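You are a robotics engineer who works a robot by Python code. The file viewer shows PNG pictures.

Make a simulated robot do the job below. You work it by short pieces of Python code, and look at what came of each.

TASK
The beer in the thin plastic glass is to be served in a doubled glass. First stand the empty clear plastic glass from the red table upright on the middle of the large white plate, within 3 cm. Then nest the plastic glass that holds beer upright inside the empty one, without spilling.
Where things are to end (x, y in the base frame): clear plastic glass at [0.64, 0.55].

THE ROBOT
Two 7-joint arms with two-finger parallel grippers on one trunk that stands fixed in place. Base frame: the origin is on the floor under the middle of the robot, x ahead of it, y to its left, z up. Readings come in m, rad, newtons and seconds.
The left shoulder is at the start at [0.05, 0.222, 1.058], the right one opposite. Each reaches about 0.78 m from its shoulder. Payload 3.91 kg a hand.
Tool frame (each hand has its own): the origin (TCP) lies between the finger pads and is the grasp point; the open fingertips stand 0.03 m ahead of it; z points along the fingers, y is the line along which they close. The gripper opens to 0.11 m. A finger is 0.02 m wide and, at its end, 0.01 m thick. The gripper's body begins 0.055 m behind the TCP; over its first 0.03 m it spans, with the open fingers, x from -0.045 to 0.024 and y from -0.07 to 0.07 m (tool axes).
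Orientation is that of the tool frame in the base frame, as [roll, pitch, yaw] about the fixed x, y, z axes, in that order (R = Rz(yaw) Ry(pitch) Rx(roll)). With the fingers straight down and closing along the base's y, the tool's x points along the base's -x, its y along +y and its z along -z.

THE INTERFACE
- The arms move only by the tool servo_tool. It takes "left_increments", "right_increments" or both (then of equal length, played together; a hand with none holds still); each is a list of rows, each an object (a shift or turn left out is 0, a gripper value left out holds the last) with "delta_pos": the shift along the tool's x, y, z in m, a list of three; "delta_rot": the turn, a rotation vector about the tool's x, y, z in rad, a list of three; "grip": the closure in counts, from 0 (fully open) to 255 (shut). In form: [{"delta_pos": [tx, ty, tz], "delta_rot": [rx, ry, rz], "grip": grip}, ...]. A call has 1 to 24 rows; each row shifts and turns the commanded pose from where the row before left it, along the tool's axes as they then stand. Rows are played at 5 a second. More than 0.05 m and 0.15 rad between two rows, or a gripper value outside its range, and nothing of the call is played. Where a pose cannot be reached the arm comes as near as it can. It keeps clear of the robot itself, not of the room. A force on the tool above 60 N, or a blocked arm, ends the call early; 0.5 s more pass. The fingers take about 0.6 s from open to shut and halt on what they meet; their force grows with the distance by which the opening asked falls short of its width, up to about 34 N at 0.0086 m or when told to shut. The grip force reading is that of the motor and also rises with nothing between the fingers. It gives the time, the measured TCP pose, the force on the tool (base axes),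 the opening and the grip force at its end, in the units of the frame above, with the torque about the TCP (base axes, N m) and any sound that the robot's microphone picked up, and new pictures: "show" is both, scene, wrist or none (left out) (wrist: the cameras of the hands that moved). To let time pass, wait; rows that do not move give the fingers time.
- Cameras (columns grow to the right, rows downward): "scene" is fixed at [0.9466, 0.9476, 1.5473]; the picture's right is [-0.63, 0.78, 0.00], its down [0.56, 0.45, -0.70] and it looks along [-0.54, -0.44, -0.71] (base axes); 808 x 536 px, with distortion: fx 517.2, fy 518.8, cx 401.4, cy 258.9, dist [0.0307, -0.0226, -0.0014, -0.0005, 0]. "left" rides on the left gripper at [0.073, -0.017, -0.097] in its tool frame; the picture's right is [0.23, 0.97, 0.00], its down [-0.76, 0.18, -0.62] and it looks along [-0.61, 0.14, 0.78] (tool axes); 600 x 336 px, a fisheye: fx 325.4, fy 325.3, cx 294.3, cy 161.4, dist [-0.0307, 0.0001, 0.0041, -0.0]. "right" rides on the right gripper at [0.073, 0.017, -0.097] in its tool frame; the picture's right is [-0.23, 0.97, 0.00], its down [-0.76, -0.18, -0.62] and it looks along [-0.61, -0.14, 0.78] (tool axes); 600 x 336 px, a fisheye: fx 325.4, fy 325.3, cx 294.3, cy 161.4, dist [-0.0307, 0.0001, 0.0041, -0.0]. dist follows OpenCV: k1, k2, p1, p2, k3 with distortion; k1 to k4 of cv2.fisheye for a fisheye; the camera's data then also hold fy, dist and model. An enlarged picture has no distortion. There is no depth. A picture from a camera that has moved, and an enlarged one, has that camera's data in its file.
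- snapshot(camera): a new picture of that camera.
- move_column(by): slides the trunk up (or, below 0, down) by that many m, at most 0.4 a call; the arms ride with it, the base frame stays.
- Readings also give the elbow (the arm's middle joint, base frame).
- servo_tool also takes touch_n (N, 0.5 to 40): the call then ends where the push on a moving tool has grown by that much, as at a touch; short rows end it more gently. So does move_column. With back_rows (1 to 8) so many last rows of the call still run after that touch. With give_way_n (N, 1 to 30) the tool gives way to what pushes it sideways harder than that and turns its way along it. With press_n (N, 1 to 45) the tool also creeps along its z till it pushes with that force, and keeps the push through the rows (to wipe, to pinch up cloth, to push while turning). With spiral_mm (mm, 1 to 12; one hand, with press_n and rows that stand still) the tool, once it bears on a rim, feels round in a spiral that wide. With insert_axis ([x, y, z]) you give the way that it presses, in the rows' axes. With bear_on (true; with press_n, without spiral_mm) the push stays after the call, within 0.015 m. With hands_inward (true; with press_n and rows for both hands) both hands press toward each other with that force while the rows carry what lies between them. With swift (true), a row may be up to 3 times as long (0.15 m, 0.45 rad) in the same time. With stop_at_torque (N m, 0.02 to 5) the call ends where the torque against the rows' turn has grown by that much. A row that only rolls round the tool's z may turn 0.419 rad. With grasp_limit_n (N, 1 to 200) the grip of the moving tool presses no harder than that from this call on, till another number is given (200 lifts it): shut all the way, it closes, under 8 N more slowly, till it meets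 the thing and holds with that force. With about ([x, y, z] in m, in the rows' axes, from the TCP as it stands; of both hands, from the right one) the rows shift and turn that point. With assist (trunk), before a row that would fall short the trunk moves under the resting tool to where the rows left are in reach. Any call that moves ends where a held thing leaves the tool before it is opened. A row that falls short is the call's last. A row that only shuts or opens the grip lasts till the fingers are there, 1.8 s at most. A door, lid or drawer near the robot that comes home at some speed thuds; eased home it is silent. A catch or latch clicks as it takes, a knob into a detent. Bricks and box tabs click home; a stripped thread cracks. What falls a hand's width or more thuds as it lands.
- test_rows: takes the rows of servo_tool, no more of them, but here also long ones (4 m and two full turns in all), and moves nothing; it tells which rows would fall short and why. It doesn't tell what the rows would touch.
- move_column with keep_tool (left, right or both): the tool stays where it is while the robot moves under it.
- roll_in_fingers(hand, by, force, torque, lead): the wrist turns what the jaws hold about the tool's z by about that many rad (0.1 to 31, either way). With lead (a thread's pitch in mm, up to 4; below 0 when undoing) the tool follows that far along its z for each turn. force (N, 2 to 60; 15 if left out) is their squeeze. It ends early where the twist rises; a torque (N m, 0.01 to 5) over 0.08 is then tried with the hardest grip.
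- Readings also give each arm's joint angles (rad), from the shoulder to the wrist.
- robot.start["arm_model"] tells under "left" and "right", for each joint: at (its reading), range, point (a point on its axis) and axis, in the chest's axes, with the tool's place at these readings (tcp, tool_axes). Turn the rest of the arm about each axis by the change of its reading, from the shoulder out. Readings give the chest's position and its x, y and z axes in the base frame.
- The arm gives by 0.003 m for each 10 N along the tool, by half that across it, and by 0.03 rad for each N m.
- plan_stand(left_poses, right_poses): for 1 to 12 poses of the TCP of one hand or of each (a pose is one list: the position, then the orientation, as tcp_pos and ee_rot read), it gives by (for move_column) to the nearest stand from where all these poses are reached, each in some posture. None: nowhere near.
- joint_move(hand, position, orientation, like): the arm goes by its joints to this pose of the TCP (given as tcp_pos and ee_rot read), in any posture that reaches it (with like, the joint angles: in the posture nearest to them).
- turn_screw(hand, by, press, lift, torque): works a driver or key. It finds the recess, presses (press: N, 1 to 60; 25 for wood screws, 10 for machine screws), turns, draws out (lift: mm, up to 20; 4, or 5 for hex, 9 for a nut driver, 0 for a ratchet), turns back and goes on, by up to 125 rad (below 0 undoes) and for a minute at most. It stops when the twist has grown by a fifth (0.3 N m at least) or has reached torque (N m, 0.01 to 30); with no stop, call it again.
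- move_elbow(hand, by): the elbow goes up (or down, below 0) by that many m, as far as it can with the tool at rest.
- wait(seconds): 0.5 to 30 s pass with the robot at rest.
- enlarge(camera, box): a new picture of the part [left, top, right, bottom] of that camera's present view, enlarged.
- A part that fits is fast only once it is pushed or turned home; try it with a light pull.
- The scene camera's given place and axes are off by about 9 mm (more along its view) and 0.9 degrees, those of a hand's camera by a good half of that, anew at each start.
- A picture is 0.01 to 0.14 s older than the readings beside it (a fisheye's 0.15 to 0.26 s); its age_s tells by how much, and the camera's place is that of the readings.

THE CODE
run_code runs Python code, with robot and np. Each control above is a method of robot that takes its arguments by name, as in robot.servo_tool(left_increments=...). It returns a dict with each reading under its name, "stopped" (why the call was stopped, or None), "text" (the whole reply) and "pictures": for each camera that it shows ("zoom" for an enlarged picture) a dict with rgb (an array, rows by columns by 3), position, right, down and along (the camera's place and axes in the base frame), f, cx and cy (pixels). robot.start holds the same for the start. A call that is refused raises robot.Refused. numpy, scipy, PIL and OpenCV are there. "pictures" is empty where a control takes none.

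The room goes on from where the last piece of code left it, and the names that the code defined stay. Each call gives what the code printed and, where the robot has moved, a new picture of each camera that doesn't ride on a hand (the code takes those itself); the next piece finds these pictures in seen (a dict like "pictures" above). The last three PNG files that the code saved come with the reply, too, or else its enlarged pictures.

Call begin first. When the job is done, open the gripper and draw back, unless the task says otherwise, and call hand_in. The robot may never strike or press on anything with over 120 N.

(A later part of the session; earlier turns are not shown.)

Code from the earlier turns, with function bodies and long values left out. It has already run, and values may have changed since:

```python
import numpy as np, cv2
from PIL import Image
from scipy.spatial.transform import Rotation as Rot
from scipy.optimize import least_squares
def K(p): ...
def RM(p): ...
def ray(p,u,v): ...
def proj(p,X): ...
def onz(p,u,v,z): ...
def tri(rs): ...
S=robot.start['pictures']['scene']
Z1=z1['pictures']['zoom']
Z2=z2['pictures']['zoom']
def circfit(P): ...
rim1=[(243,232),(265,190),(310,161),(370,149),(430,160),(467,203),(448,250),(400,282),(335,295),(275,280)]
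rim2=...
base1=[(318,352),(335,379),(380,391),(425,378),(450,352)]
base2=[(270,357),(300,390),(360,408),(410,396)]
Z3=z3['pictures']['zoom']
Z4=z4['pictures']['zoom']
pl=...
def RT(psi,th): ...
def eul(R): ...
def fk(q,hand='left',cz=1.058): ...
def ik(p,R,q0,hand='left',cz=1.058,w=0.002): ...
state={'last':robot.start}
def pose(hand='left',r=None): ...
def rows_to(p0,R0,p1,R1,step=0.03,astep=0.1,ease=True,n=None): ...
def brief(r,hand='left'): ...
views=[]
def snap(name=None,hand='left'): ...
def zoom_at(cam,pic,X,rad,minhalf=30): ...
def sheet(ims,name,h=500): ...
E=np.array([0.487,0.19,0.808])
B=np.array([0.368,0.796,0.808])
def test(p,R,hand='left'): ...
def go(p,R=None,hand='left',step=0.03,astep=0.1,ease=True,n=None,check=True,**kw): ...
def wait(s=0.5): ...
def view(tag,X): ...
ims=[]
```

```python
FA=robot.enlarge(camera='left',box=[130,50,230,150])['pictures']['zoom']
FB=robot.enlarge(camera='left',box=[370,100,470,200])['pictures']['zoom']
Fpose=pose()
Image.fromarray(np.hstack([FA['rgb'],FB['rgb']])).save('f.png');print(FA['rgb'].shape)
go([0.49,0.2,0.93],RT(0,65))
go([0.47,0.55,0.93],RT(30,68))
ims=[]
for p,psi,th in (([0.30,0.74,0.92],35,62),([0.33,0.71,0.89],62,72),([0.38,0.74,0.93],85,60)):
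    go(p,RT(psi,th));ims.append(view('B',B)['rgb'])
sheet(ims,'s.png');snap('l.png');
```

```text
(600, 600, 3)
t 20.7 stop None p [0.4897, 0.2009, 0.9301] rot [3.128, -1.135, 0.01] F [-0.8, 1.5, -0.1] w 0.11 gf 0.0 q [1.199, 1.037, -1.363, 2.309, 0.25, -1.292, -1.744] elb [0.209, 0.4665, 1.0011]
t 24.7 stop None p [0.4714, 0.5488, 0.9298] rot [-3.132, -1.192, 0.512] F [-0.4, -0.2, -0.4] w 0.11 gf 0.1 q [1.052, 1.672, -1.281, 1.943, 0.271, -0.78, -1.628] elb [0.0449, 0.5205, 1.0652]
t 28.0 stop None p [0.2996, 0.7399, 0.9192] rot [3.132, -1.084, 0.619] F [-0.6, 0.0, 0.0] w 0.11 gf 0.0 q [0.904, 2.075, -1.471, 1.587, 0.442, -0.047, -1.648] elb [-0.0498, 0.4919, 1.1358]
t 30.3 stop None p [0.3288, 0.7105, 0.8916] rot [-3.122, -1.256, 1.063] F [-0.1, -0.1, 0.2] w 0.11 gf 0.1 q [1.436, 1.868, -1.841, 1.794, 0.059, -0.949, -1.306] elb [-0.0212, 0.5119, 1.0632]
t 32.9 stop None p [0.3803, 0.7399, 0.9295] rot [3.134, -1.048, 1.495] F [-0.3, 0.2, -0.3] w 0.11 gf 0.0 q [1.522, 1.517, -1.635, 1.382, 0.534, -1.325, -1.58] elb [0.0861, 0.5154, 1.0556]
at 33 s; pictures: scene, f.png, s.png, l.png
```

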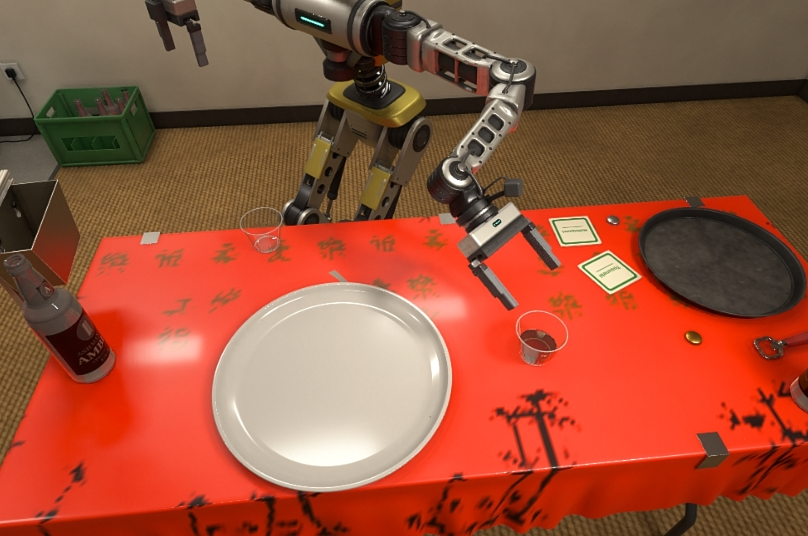

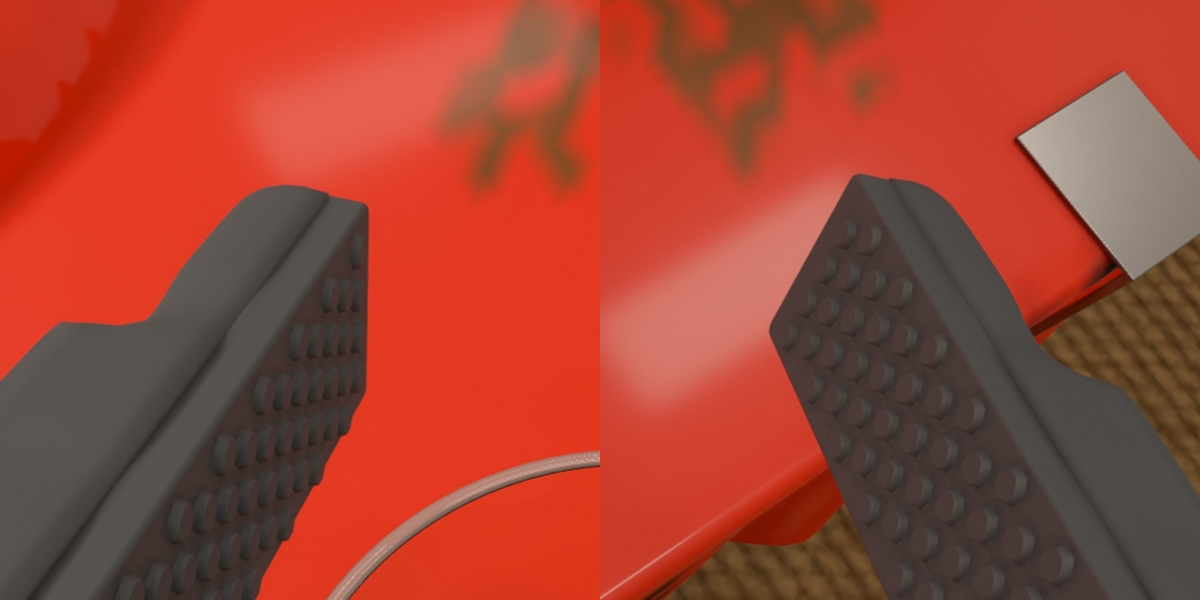

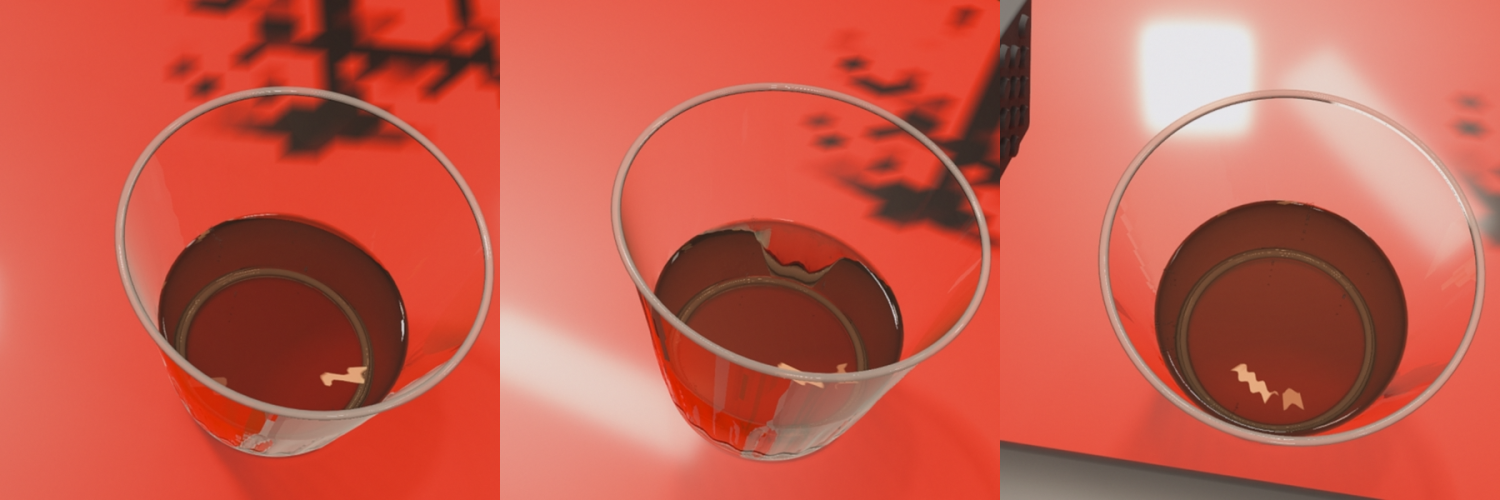

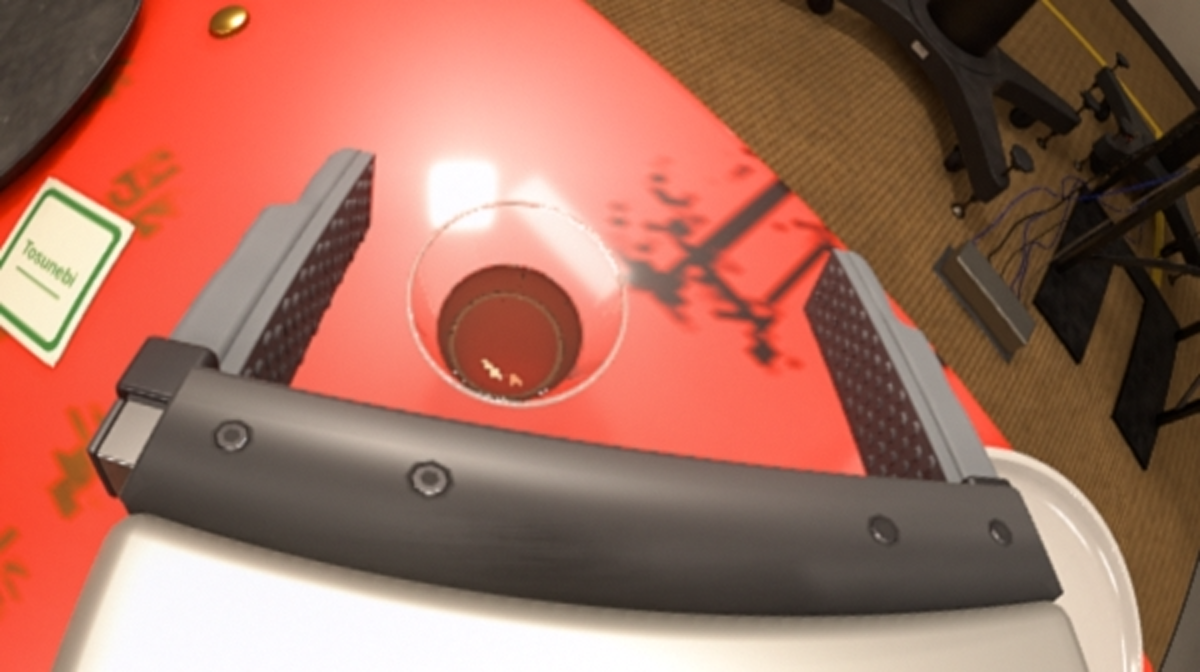

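```python
from scipy.ndimage import map_coordinates, gaussian_filter
def ell_pts(pts,n=90):
    (cx,cy),(a,b),an=cv2.fitEllipse(np.array(pts,np.float32));an=np.radians(an);t=np.linspace(0,2*np.pi,n,endpoint=False)
    Rr=np.array([[np.cos(an),-np.sin(an)],[np.sin(an),np.cos(an)]])
    P=np.c_[a/2*np.cos(t),b/2*np.sin(t)]@Rr.T+[cx,cy];N=np.c_[b*np.cos(t),a*np.sin(t)]@Rr.T
    return P,N/np.linalg.norm(N,axis=1)[:,None]
def ridge(img,pts,wd=4,search=8,thr=0.12):
    f=img.astype(float);g=gaussian_filter((f[...,1]+f[...,2])/2/(f[...,0]+10),0.8);Rc=f[...,0]
    P,N=ell_pts(pts);out=[]
    s=np.arange(-search-2*wd,search+2*wd+.01,.25)
    for p,n in zip(P,N):
        xy=p+s[:,None]*n
        if xy.min()<0 or xy[:,0].max()>img.shape[1]-1 or xy[:,1].max()>img.shape[0]-1: continue
        v=map_coordinates(g,[xy[:,1],xy[:,0]],order=1);rr=map_coordinates(Rc,[xy[:,1],xy[:,0]],order=1)
        k=int(wd*4);best=None
        for i in range(2*k,len(s)-2*k):
            c=v[i-k+2:i+k-1].mean();a=v[i-2*k:i-k].mean();b=v[i+k+1:i+2*k+1].mean()
            sc=c-max(a,b)
            if best is None or c-(a+b)/2>best[2]: best=(sc,i,c-(a+b)/2)
        if best[0]>thr and rr[best[1]]>90: out.append(xy[best[1]])
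    return np.array(out)
man=[[(72,235),(130,90),(255,43),(390,100),(450,250),(400,370),(120,360)],
[(65,220),(130,85),(250,46),(380,95),(447,240),(400,370),(270,423),(130,370)],
[(63,225),(125,92),(245,50),(380,98),(447,245),(398,375),(270,428),(128,372)],
[(81,200),(130,97),(250,54),(390,108),(449,230),(420,322),(100,275)],
[(78,103),(120,50),(205,21),(300,52),(350,105),(378,152)],
[(98,210),(150,85),(280,35),(410,90),(463,210),(451,270)],
[(120,230),(165,130),(285,90),(420,140),(490,270),(440,375),(330,415),(180,360)],
[(115,205),(165,120),(275,87),(420,135),(487,250),(430,345),(310,377),(170,320)],
[(103,255),(150,145),(280,95),(420,150),(480,275),(420,398),(290,441),(150,378)]]
ims=[]
for v,m in zip(views,man):
    img=v['Z']['rgb'];sc=img.shape[0]/500
    v['pts']=ridge(img,np.array(m)*sc,wd=4.5)
    im=img.copy()
    for p in v['pts']: cv2.circle(im,tuple(np.round(p).astype(int)),2,(0,255,255),-1)
    ims.append(cv2.resize(im,(400,400)));print(img.shape,len(v['pts']))
SE=ridge(Z1['rgb'],rim1,wd=2.5,search=5);SB=ridge(Z2['rgb'],rim2,wd=3,search=5);LB=ridge(Z4['rgb'],[(127,400),(160,340),(220,295),(285,276),(333,305),(310,370),(250,418),(170,439)],wd=2,search=6,thr=.08)
for Z,pp in ((Z1,SE),(Z2,SB),(Z4,LB)):
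    im=Z['rgb'].copy()
    for p in pp: cv2.circle(im,tuple(np.round(p).astype(int)),2,(0,255,255),-1)
    ims.append(cv2.resize(im,(400,400)));print(len(pp))
Image.fromarray(np.vstack([np.hstack(ims[i:i+4]) for i in (0,4,8)])).save('s.png')
```

```text
(600, 600, 3) 76
(600, 600, 3) 86
(600, 600, 3) 85
(600, 600, 3) 58
(600, 600, 3) 25
(600, 600, 3) 52
(600, 600, 3) 67
(600, 600, 3) 79
(600, 600, 3) 53
82
89
88
at 33 s; pictures: s.png
```

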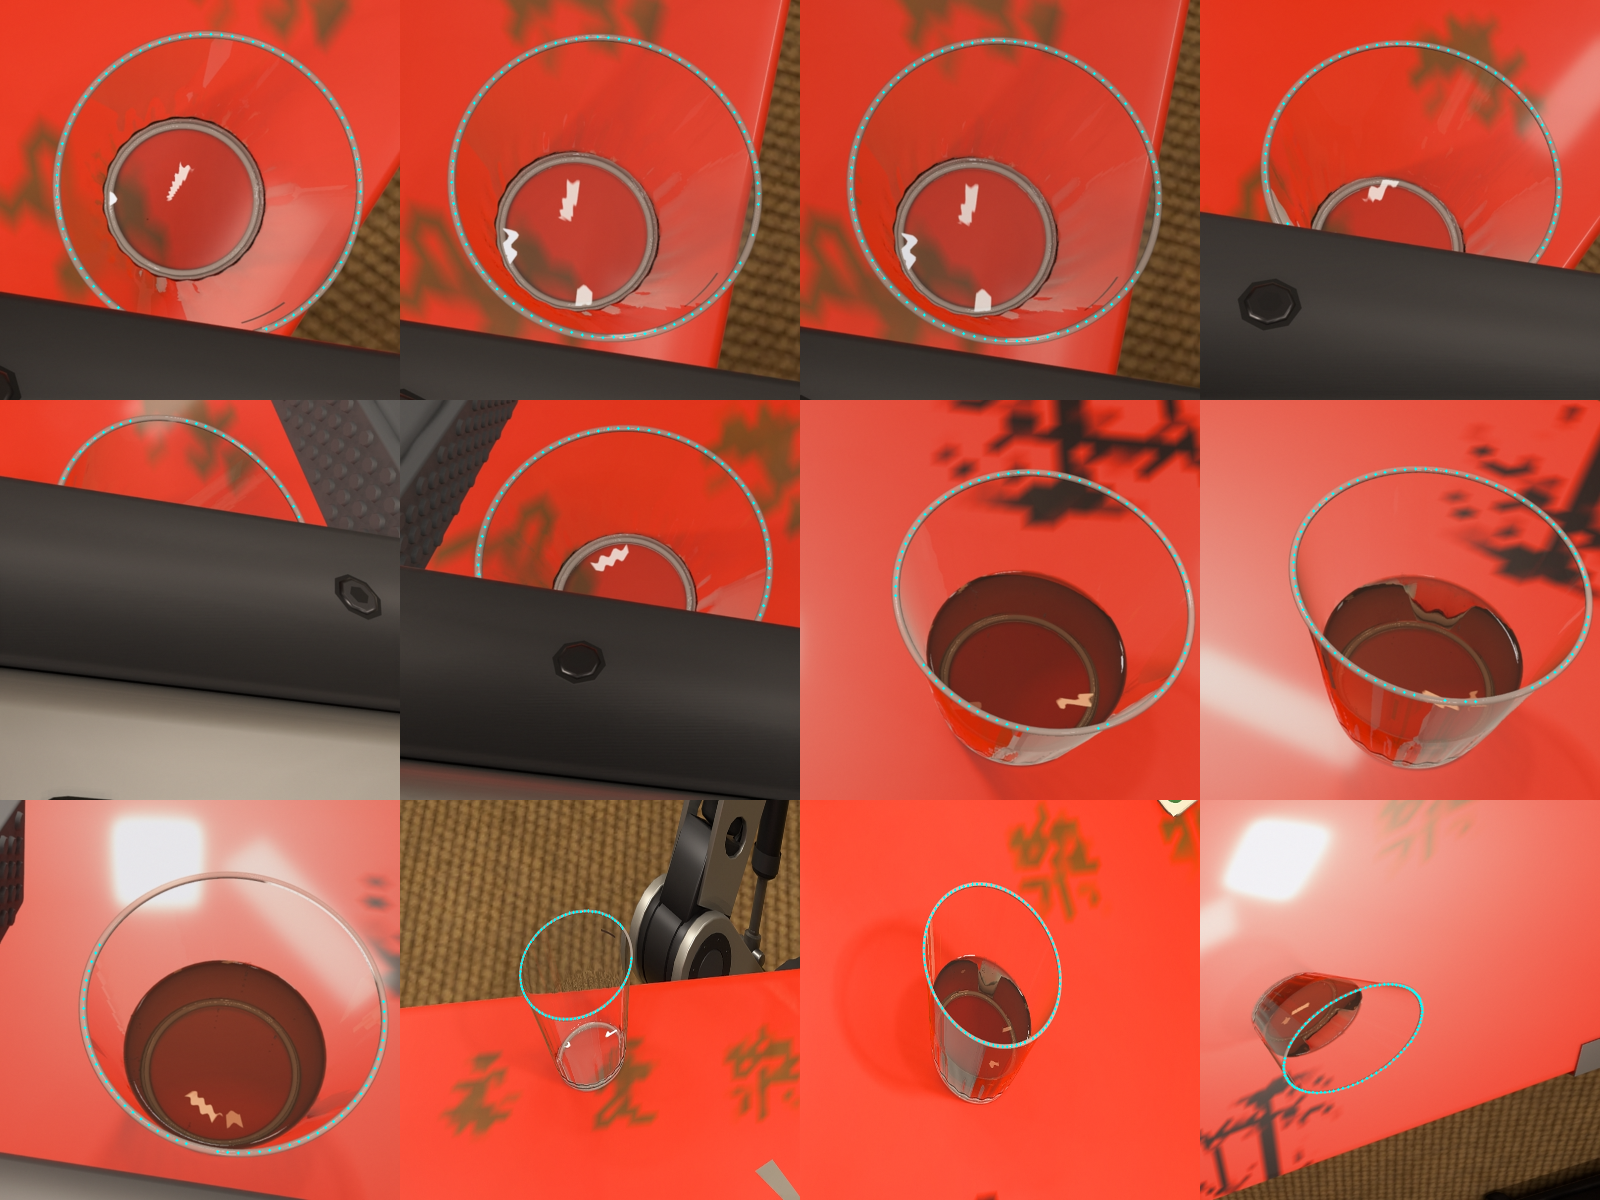

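```python
def corr(pic,Rt,d):
    q=dict(pic);dR=Rt@Rot.from_rotvec(d[3:6]).as_matrix()@Rt.T
    q['position']=np.array(pic['position'])+Rt@d[:3]
    for k in ('right','down','along'): q[k]=dR@np.array(pic[k])
    return q
def rays(p,uv):
    uv=np.array(uv,float);d=np.c_[(uv[:,0]-p['cx'])/p['f'],(uv[:,1]-p['cy'])/p.get('fy',p['f']),np.ones(len(uv))]@RM(p)
    return d/np.linalg.norm(d,axis=1)[:,None]
def circ_res(p,uv,C,r):
    d=rays(p,uv);o=p['position'];X=o+d*((C[2]-o[2])/d[:,2])[:,None]
    return np.linalg.norm(X[:,:2]-C[:2],axis=1)-r
Rl0=pose('left',robot.start)[1]
fing=[(FA,(368,205),(0.01,-0.055,0.03)),(FA,(367,390),(-0.01,-0.055,0.03)),(FB,(257,172),(0.01,0.055,0.03)),(FB,(168,330),(-0.01,0.055,0.03))]
def resid(x,wf=1.0,split=False):
    dl,ds=x[:6],x[6:12];CE=x[12:15];CB=x[15:18];rE,rB=x[18:20];out=[]
    for v in views:
        C,r_=(CE,rE) if v['tag']=='E' else (CB,rB)
        out.append(circ_res(corr(v['Z'],v['R'],dl),v['pts'],C,r_)/0.0005/np.sqrt(len(v['pts'])/6))
    out.append(circ_res(corr(Z4,Rl0,dl),LB,CB,rB)/0.001/4)
    out.append(circ_res(corr(Z1,np.eye(3),ds),SE,CE,rE)/0.0005/4)
    out.append(circ_res(corr(Z2,np.eye(3),ds),SB,CB,rB)/0.0005/4)
    f=[]
    for Z,uv,X in fing:
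        o,d=ray(corr(Z,Fpose[1],dl),*uv);f.append(np.cross(Fpose[0]+Fpose[1]@np.array(X)-o,d)/0.001*wf)
    out.append(np.concatenate(f))
    out.append(np.r_[dl[:3]/0.004,dl[3:]/0.007,ds[:3]/0.007,ds[3:]/0.012])
    return out if split else np.concatenate(out)
x0=np.r_[np.zeros(12),E,B,.044,.044]
for wf in (0,1):
    s=least_squares(resid,x0,args=(wf,),x_scale=0.001,loss='soft_l1');x=s.x
    print(wf,'dl',x[:6],'ds',x[6:12],'\nE',x[12:15],'B',x[15:18],x[18:20]);print([round(float(np.linalg.norm(a)),2) for a in resid(x,1,True)])
    cov=np.linalg.inv(s.jac.T@s.jac);print('sd',np.sqrt(np.diag(cov))[12:])
    print(resid(x,1,True)[-2])
DL,DS=x[:6],x[6:12];E=x[12:15];B=x[15:18];rr=x[18]
cs=lambda p: corr(p,np.eye(3),DS)
for z in (0.735,0.74,0.745): print(z,circfit([onz(cs(Z1),*p,z) for p in base1])[:2],circfit([onz(cs(Z2),*p,z) for p in base2])[:2])
for z in (0.755,0.765,0.775): print(z,circfit([onz(cs(Z3),*p,z) for p in pl])[:2])
```

```text
0 dl [ 0.0002 -0.0032 -0.006   0.0057  0.0073  0.003 ] ds [-0.0019 -0.0026 -0.0157 -0.0016  0.0059  0.0059] 
E [0.4901 0.1928 0.8076] B [0.3707 0.7911 0.8085] [0.0435 0.0433]
[2.64, 2.97, 0.63, 2.65, 1.56, 1.44, 1.63, 1.64, 0.31, 0.59, 1.15, 0.32, 2.83, 3.25]
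sd [0.0003 0.0004 0.0009 0.0004 0.0004 0.0008 0.0002 0.0002]
[ 1.4149 -0.0324  0.9004  1.6152 -0.7822  0.5681 -0.5763 -0.5244 -0.1252 -0.6056 -0.8096  0.0589]
1 dl [-0.0009 -0.0028 -0.006   0.0063  0.0102  0.0035] ds [-0.0022 -0.0027 -0.016  -0.0016  0.0055  0.0058] 
E [0.4901 0.1927 0.807 ] B [0.3708 0.7911 0.8081] [0.0435 0.0432]
[2.7, 2.82, 0.72, 2.37, 2.01, 1.28, 1.86, 1.69, 0.25, 0.62, 1.08, 0.29, 2.03, 3.44]
sd [0.0003 0.0003 0.0007 0.0004 0.0004 0.0007 0.0002 0.0002]
[ 0.9549  0.4889  0.7931  1.1616 -0.3499  0.4769 -0.436   0.0226 -0.3325 -0.4746 -0.3514 -0.097 ]
0.735 (array([0.4873, 0.1879]), np.float64(0.0274)) (array([0.3652, 0.7891]), np.float64(0.0292))
0.74 (array([0.4902, 0.1927]), np.float64(0.0272)) (array([0.3689, 0.7901]), np.float64(0.029))
0.745 (array([0.493 , 0.1975]), np.float64(0.0271)) (array([0.3725, 0.791 ]), np.float64(0.0288))
0.755 (array([0.6327, 0.5427]), np.float64(0.2048))
0.765 (array([0.6367, 0.5479]), np.float64(0.2022))
0.775 (array([0.6407, 0.5531]), np.float64(0.1995))
at 33 s; pictures: none, as the robot has not moved
```

```python
go([0.47,0.55,0.93],RT(30,70))
RE=RT(-12,72);GE=np.array([0.0,0,0.014])
tE=E-RE@GE
go(tE+[0,0,0.10],RE)
go(tE+[0,0,0.03],RE,step=0.015)
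wait(0.5)
def cl(p): return corr(p,pose()[1],DL)
def overlay(pic,circles,name,scale=2,pts=()):
    im=cv2.resize(pic['rgb'],None,fx=scale,fy=scale,interpolation=cv2.INTER_CUBIC);a=np.linspace(0,2*np.pi,48,endpoint=False)
    for C,r_ in circles:
        for u in proj(pic,np.array(C)+np.c_[r_*np.cos(a),r_*np.sin(a),0*a]): cv2.circle(im,tuple(np.round((u+.5)*scale-.5).astype(int).tolist()),1,(0,255,255),-1)
    for X in pts: cv2.drawMarker(im,tuple(np.round((proj(pic,X)[0]+.5)*scale-.5).astype(int).tolist()),(0,255,0),cv2.MARKER_CROSS,10)
    if name: Image.fromarray(im).save(name)
    return im
overlay(cl(snap()),[(E,rr)],'l.png')
def szoom(X,h=60,name='z.png'):
    u=proj(cs(S),X)[0];Z=robot.enlarge(camera='scene',box=[int(u[0]-h*1.4),int(u[1]-h),int(u[0]+h*1.4),int(u[1]+h)])['pictures']['zoom']
    if name: Image.fromarray(Z['rgb']).save(name)
    return Z
szoom(E);
```

```text
t 36.9 stop None p [0.4707, 0.5513, 0.9309] rot [-3.137, -1.222, 0.522] F [-1.0, -0.1, -0.6] w 0.11 gf 0.0 q [1.407, 1.669, -1.616, 1.946, 0.232, -0.792, -1.634] elb [0.0417, 0.52, 1.0538]
t 41.1 stop None p [0.4751, 0.1946, 0.9118] rot [3.135, -1.254, -0.204] F [0.0, -0.9, -0.5] w 0.11 gf 0.0 q [1.447, 1.171, -1.796, 2.351, -0.03, -0.972, -1.534] elb [0.1819, 0.4885, 1.0348]
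t 43.2 stop None p [0.4771, 0.1951, 0.8417] rot [3.135, -1.252, -0.204] F [-0.3, -0.6, 0.7] w 0.11 gf 0.1 q [1.248, 1.105, -1.833, 2.227, -0.307, -0.953, -1.384] elb [0.1911, 0.4776, 1.0023]
at 44 s; pictures: scene, l.png, z.png
```

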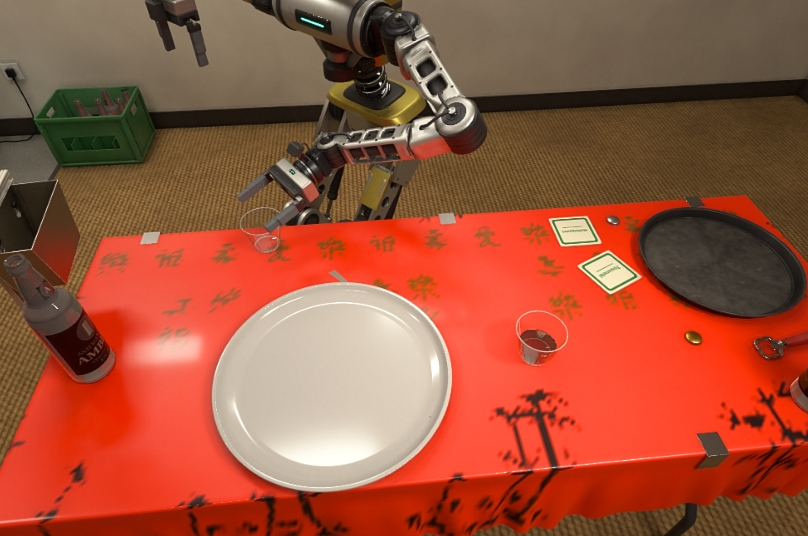

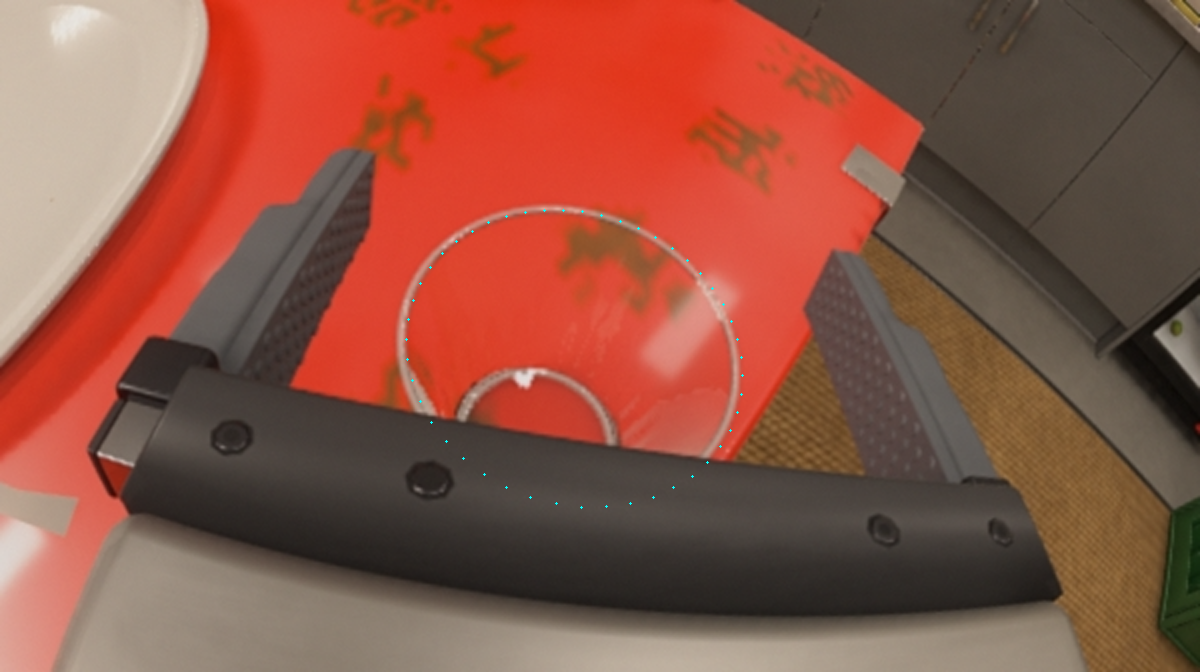

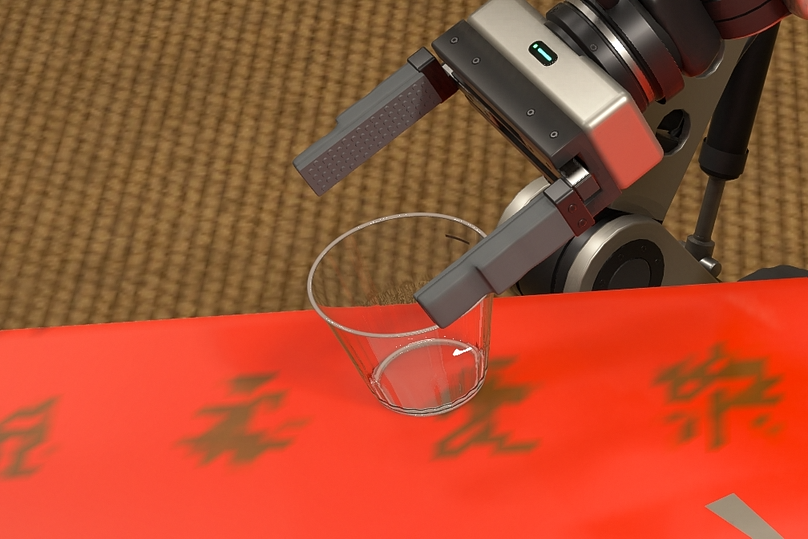

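```python
E2=E-RE[:,1]*0.001
tE=E2-RE@GE
go(tE,RE,step=0.008,touch_n=4)
wait(0.5);p,R=pose();print('rim in tool',R.T@(E2-p))
overlay(cl(snap()),[(E2,rr)],'l.png');szoom(E);
```

```text
t 45.7 stop None p [0.4775, 0.1961, 0.8118] rot [3.138, -1.26, -0.206] F [0.1, 0.2, 0.1] w 0.11 gf 0.1 q [1.18, 1.066, -1.866, 2.145, -0.442, -0.946, -1.288] elb [0.1958, 0.4751, 0.9907]
rim in tool [-0.0011 -0.0003  0.0138]
at 46 s; pictures: scene, l.png, z.png
```

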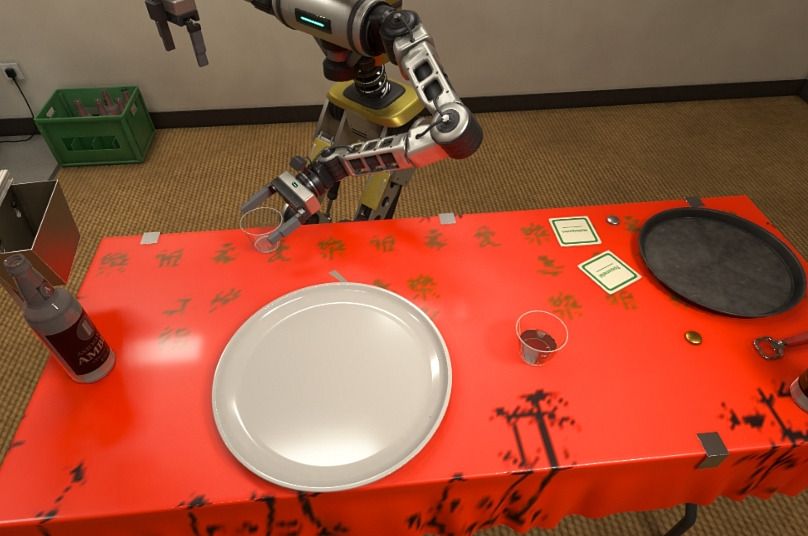

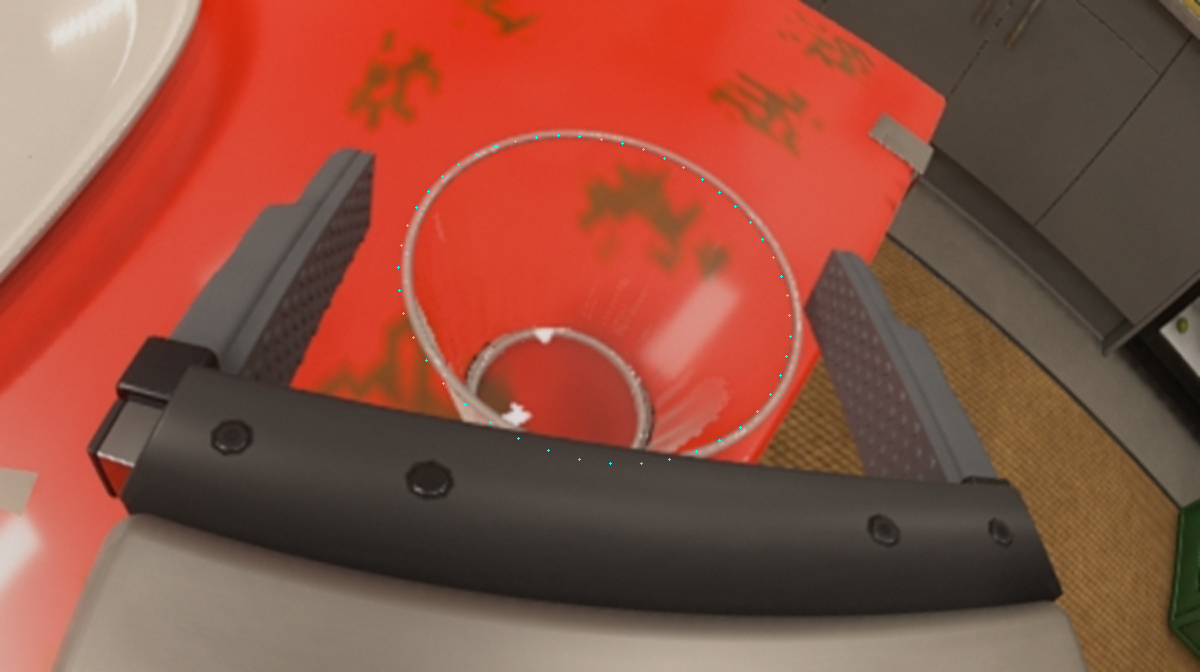

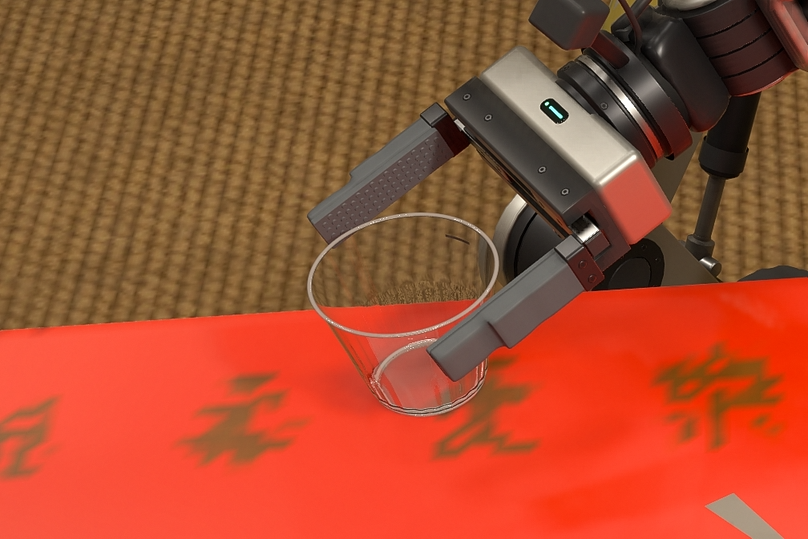

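```python
def grip(g,n=3,**kw):
    r=robot.servo_tool(left_increments=[{'grip':g}]*n,**kw);state['last']=r;brief(r);return r
p,R=pose()
r=robot.servo_tool(left_increments=[{'delta_pos':[0,0.0008,0],'grip':18},{'grip':34},{'grip':34}],grasp_limit_n=3);state['last']=r;brief(r)
r=grip(66,4,grasp_limit_n=3)
print(r['text'])
overlay(cl(snap()),[(E,rr)],'l.png');szoom(E,45);
```

```text
t 47.4 stop None p [0.4779, 0.1943, 0.8113] rot [3.14, -1.262, -0.208] F [0.0, -0.6, 0.2] w 0.0949 gf 0.0 q [1.176, 1.063, -1.866, 2.147, -0.442, -0.951, -1.29] elb [0.1947, 0.4757, 0.9917]
t 49.0 stop None p [0.4789, 0.1957, 0.8099] rot [3.14, -1.262, -0.208] F [-0.2, -1.2, 1.3] w 0.0865 gf 3.1 q [1.178, 1.065, -1.864, 2.145, -0.442, -0.948, -1.29] elb [0.195, 0.4761, 0.9906]
time_s: 49.0
left_tcp_pos: [0.4789, 0.1957, 0.8099]
left_ee_rot: [3.14, -1.262, -0.208]
left_wrist_force: [-0.2, -1.2, 1.3]
left_mean force: [0.03, 0.01, 0.07]
left_torque: [0.01, -0.02, -0.02]
left_width: 0.0865
left_grasp_force: 3.1
left_joint angles: [1.178, 1.065, -1.864, 2.145, -0.442, -0.948, -1.29]
left_elbow: [0.195, 0.4761, 0.9906]
right_tcp_pos: [0.3795, -0.1195, 1.0621]
right_ee_rot: [3.14, 0.0, -3.141]
right_wrist_force: [0.7, -0.9, 0.3]
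right_mean force: [-0.02, -0.1, 0.18]
right_torque: [0.01, 0.02, 0.01]
right_width: 0.1101
right_grasp_force: 0.1
right_joint angles: [2.175, 0.616, -1.667, 1.801, -1.031, 1.707, -1.943]
right_elbow: [0.2611, -0.3757, 1.201]
left joints allow a turn about the tool's z of: [2.094, -6.283]
trunk travel left (down, up): [-0.3, 0.182]
chest position: [-0.0011, -0.0002, 1.0584]
chest axes: [[1.0, 0.0, 0.0], [0.0, 1.0, 0.0], [0.0, 0.0, 1.0]]
at 49 s; pictures: scene, l.png, z.png
```

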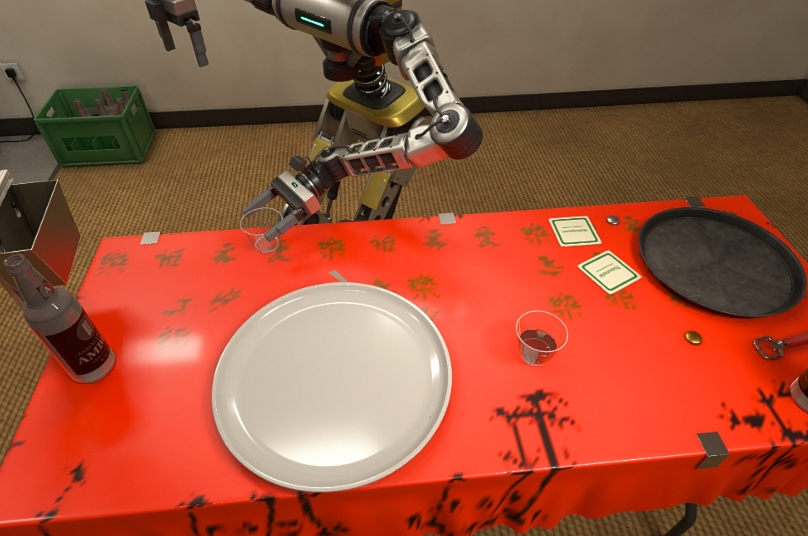

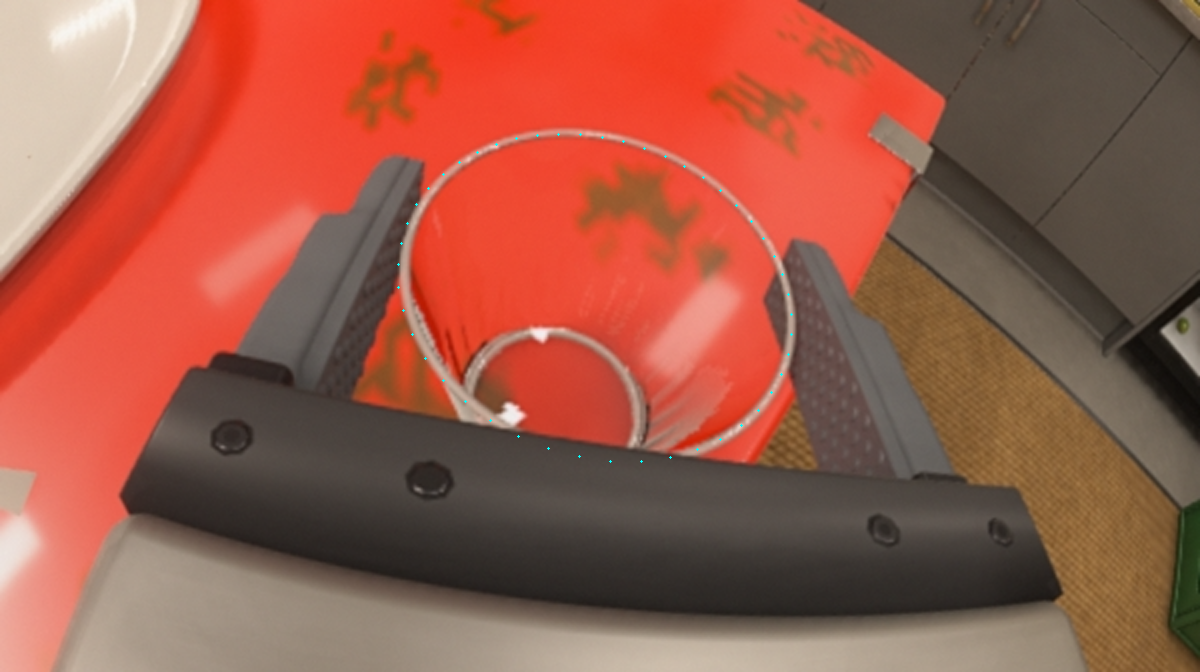

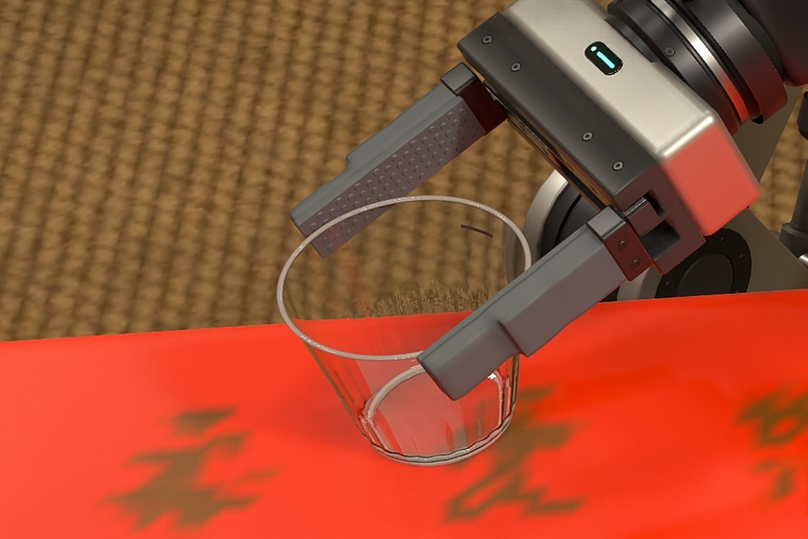

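```python
go(tE+[0,0,0.02],RE,step=0.006)
go(tE+[0,0,0.09],RE,step=0.015)
r=wait(1);print(r['left_mean force'])
p,R=pose();C=p+R@GE
overlay(cl(snap()),[(C,rr)],'l.png');szoom(C,55);
```

```text
t 50.4 stop None p [0.4761, 0.1962, 0.8328] rot [3.14, -1.262, -0.208] F [0.2, -0.1, -0.8] w 0.0865 gf 2.2 q [1.22, 1.096, -1.85, 2.201, -0.375, -0.951, -1.34] elb [0.1896, 0.4766, 1.0006]
t 52.4 stop None p [0.478, 0.1969, 0.9016] rot [-3.128, -1.254, -0.223] F [0.2, 0.5, 0.5] w 0.0865 gf 2.5 q [1.389, 1.164, -1.784, 2.323, -0.084, -0.956, -1.522] elb [0.1818, 0.4884, 1.0304]
[-0.2, 0.04, -0.45]
at 53 s; pictures: scene, l.png, z.png
```

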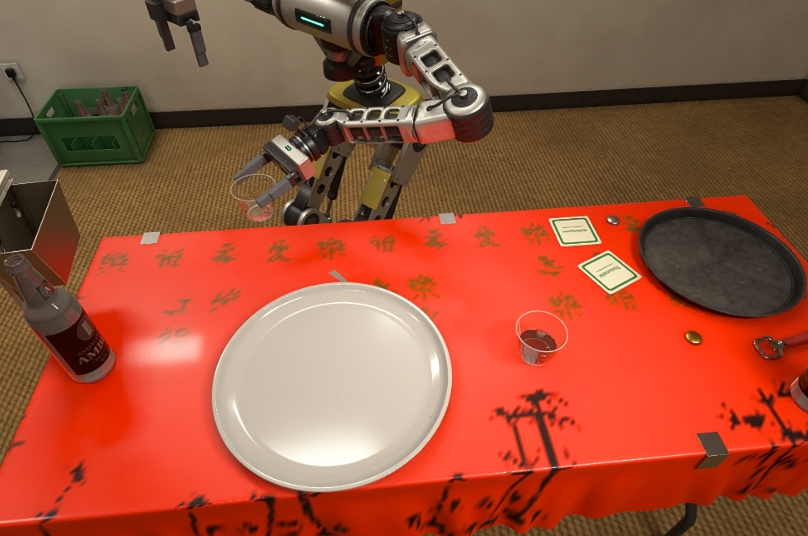

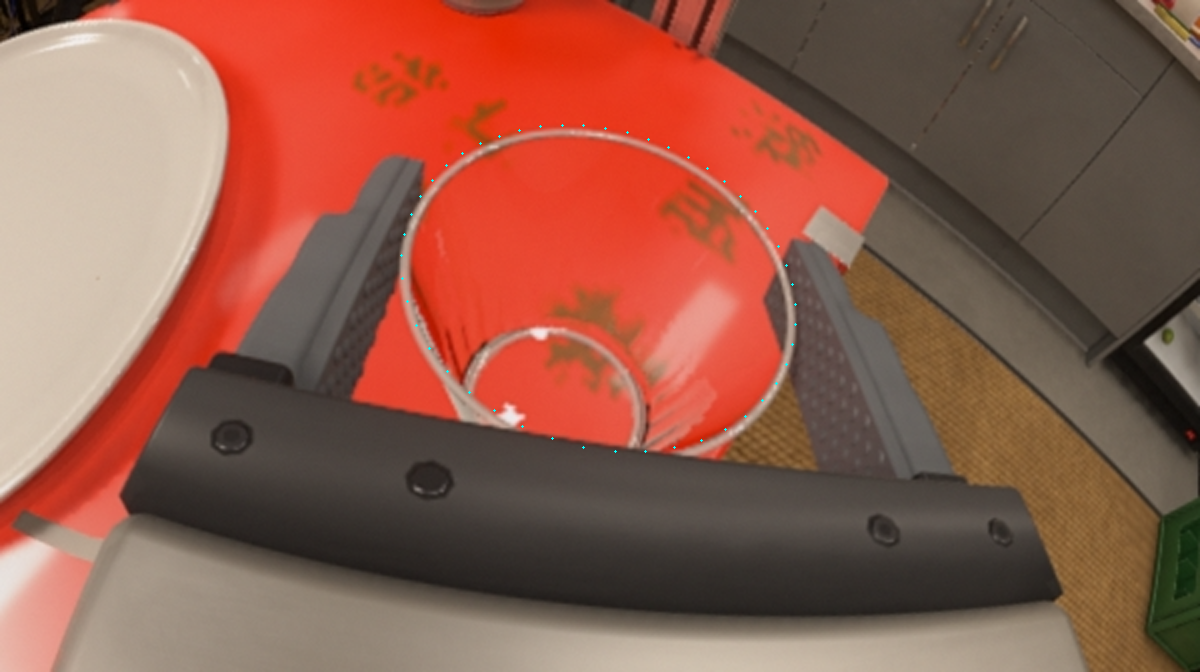

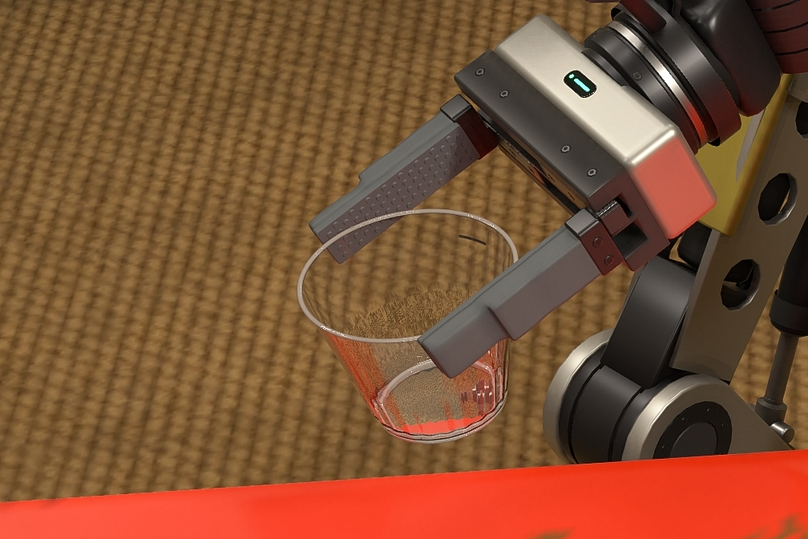

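```python
GE=np.array([-0.0012,0,0.0132])
RP=RT(25,72.3)
PC=np.array([0.639,0.550,0.0])
go(PC+[0,0,0.90]-RP@GE,RP,step=0.025)
r=wait(1);print(r['left_mean force'])
p,R=pose();C=p+R@GE
PP1=cl(snap())
overlay(PP1,[(C,rr),([.639,.55,.77],0.201)],'l.png');ZP=szoom([.64,.55,.78],120)
```

```text
t 58.5 stop None p [0.6277, 0.5457, 0.9025] rot [3.129, -1.258, 0.446] F [-0.2, -0.4, 0.3] w 0.0865 gf 3.0 q [1.496, 1.161, -1.789, 1.3, 0.188, -0.543, -1.534] elb [0.1847, 0.4871, 1.0406]
[-0.29, -0.07, -0.08]
at 60 s; pictures: scene, l.png, z.png
```

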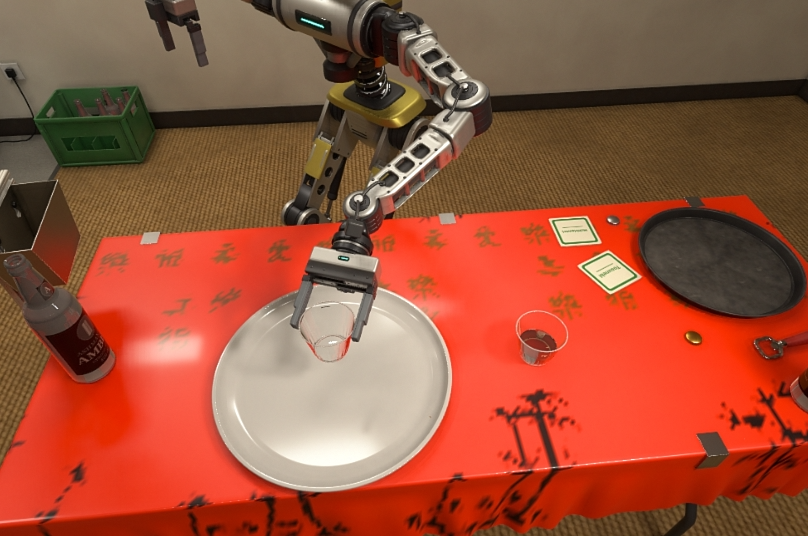

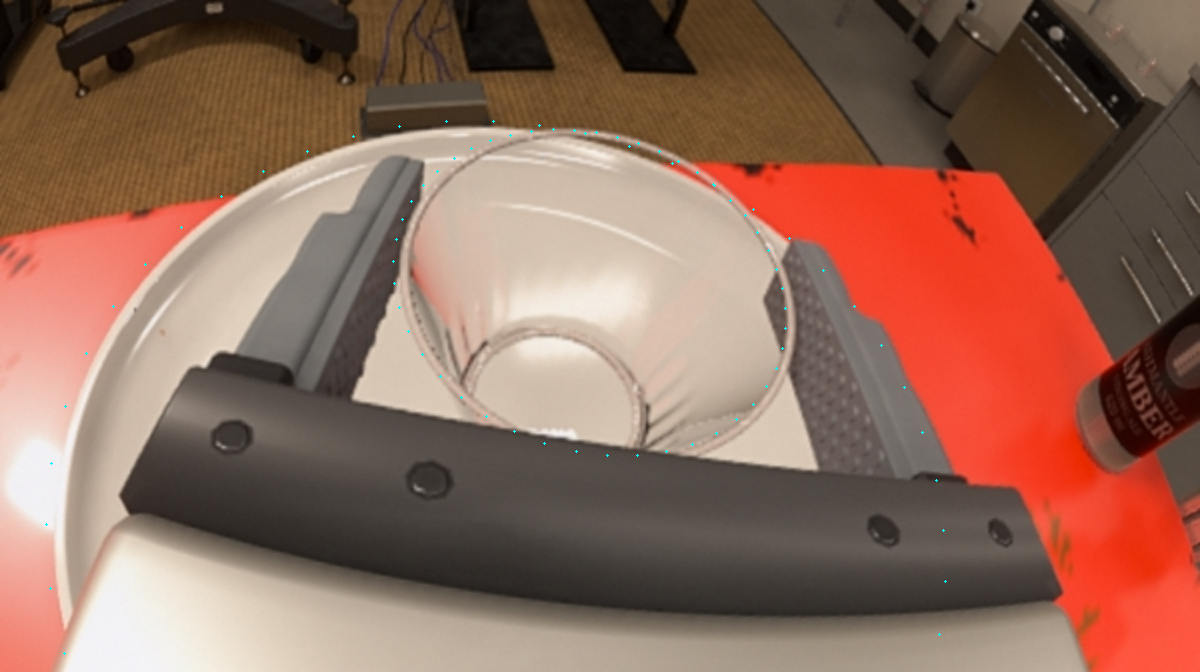

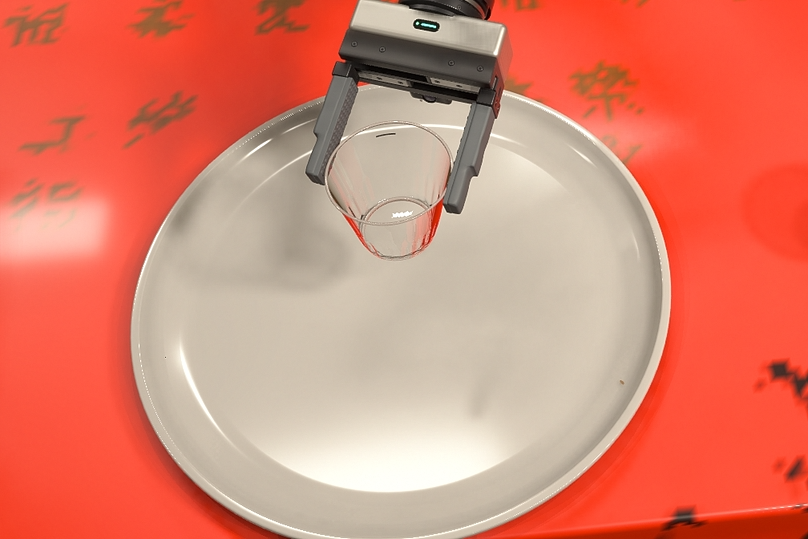

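```python
lp=np.array([(56,520),(70,420),(112,320),(182,240),(260,183),(340,147),(450,126),(520,128),(780,240)])/2-.25
def f(x):
    P=[onz(PP1,*u,x[2]) for u in lp]+[onz(cs(Z3),*u,x[2]) for u in pl]
    return np.linalg.norm(np.array(P)[:,:2]-x[:2],axis=1)-x[3]
s=least_squares(f,[.64,.55,.765,.2]);print(s.x,s.fun)
v=views[5];print('speck',tri([ray(cs(Z3),335,137),ray(corr(v['P'],v['R'],DL),145/2-.25,102/2-.25)]))
print('speck2',tri([ray(cs(ZP),622,382),ray(PP1,162/2-.25,331/2-.25)]))
PC=np.r_[(s.x[:2]+[.64,.55])/2,0];print(PC)
go(PC+[0,0,0.838]-RP@GE,RP,step=0.012,touch_n=3)
r=wait(1);print(r['left_mean force'])
p,R=pose();C=p+R@GE;print(C)
overlay(cl(snap()),[(C,rr)],'l.png');ZP=szoom([.64,.55,.79],55)
```

```text
[0.6377 0.5479 0.7657 0.2017] [-0.0028 -0.0017  0.0001 -0.0015 -0.0009  0.0006  0.0021  0.0019 -0.0015  0.0001  0.002  -0.0003  0.0015 -0.0004  0.0002  0.0016 -0.0011  0.001   0.0027
  0.0023 -0.0004 -0.0016 -0.004 ]
speck (array([0.5995, 0.4147, 0.7479]), [0.0006, 0.0006])
speck2 (array([0.5975, 0.7238, 0.7548]), [0.0, 0.0])
[0.6388 0.5489 0.    ]
t 62.5 stop None p [0.6284, 0.5439, 0.8413] rot [-3.121, -1.261, 0.424] F [0.3, -0.5, 0.4] w 0.0865 gf 2.3 q [1.311, 1.089, -1.726, 1.204, -0.049, -0.534, -1.302] elb [0.1985, 0.4781, 1.0112]
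[-0.06, 0.01, -0.29]
[0.6394 0.5492 0.836 ]
at 63 s; pictures: scene, l.png, z.png
```

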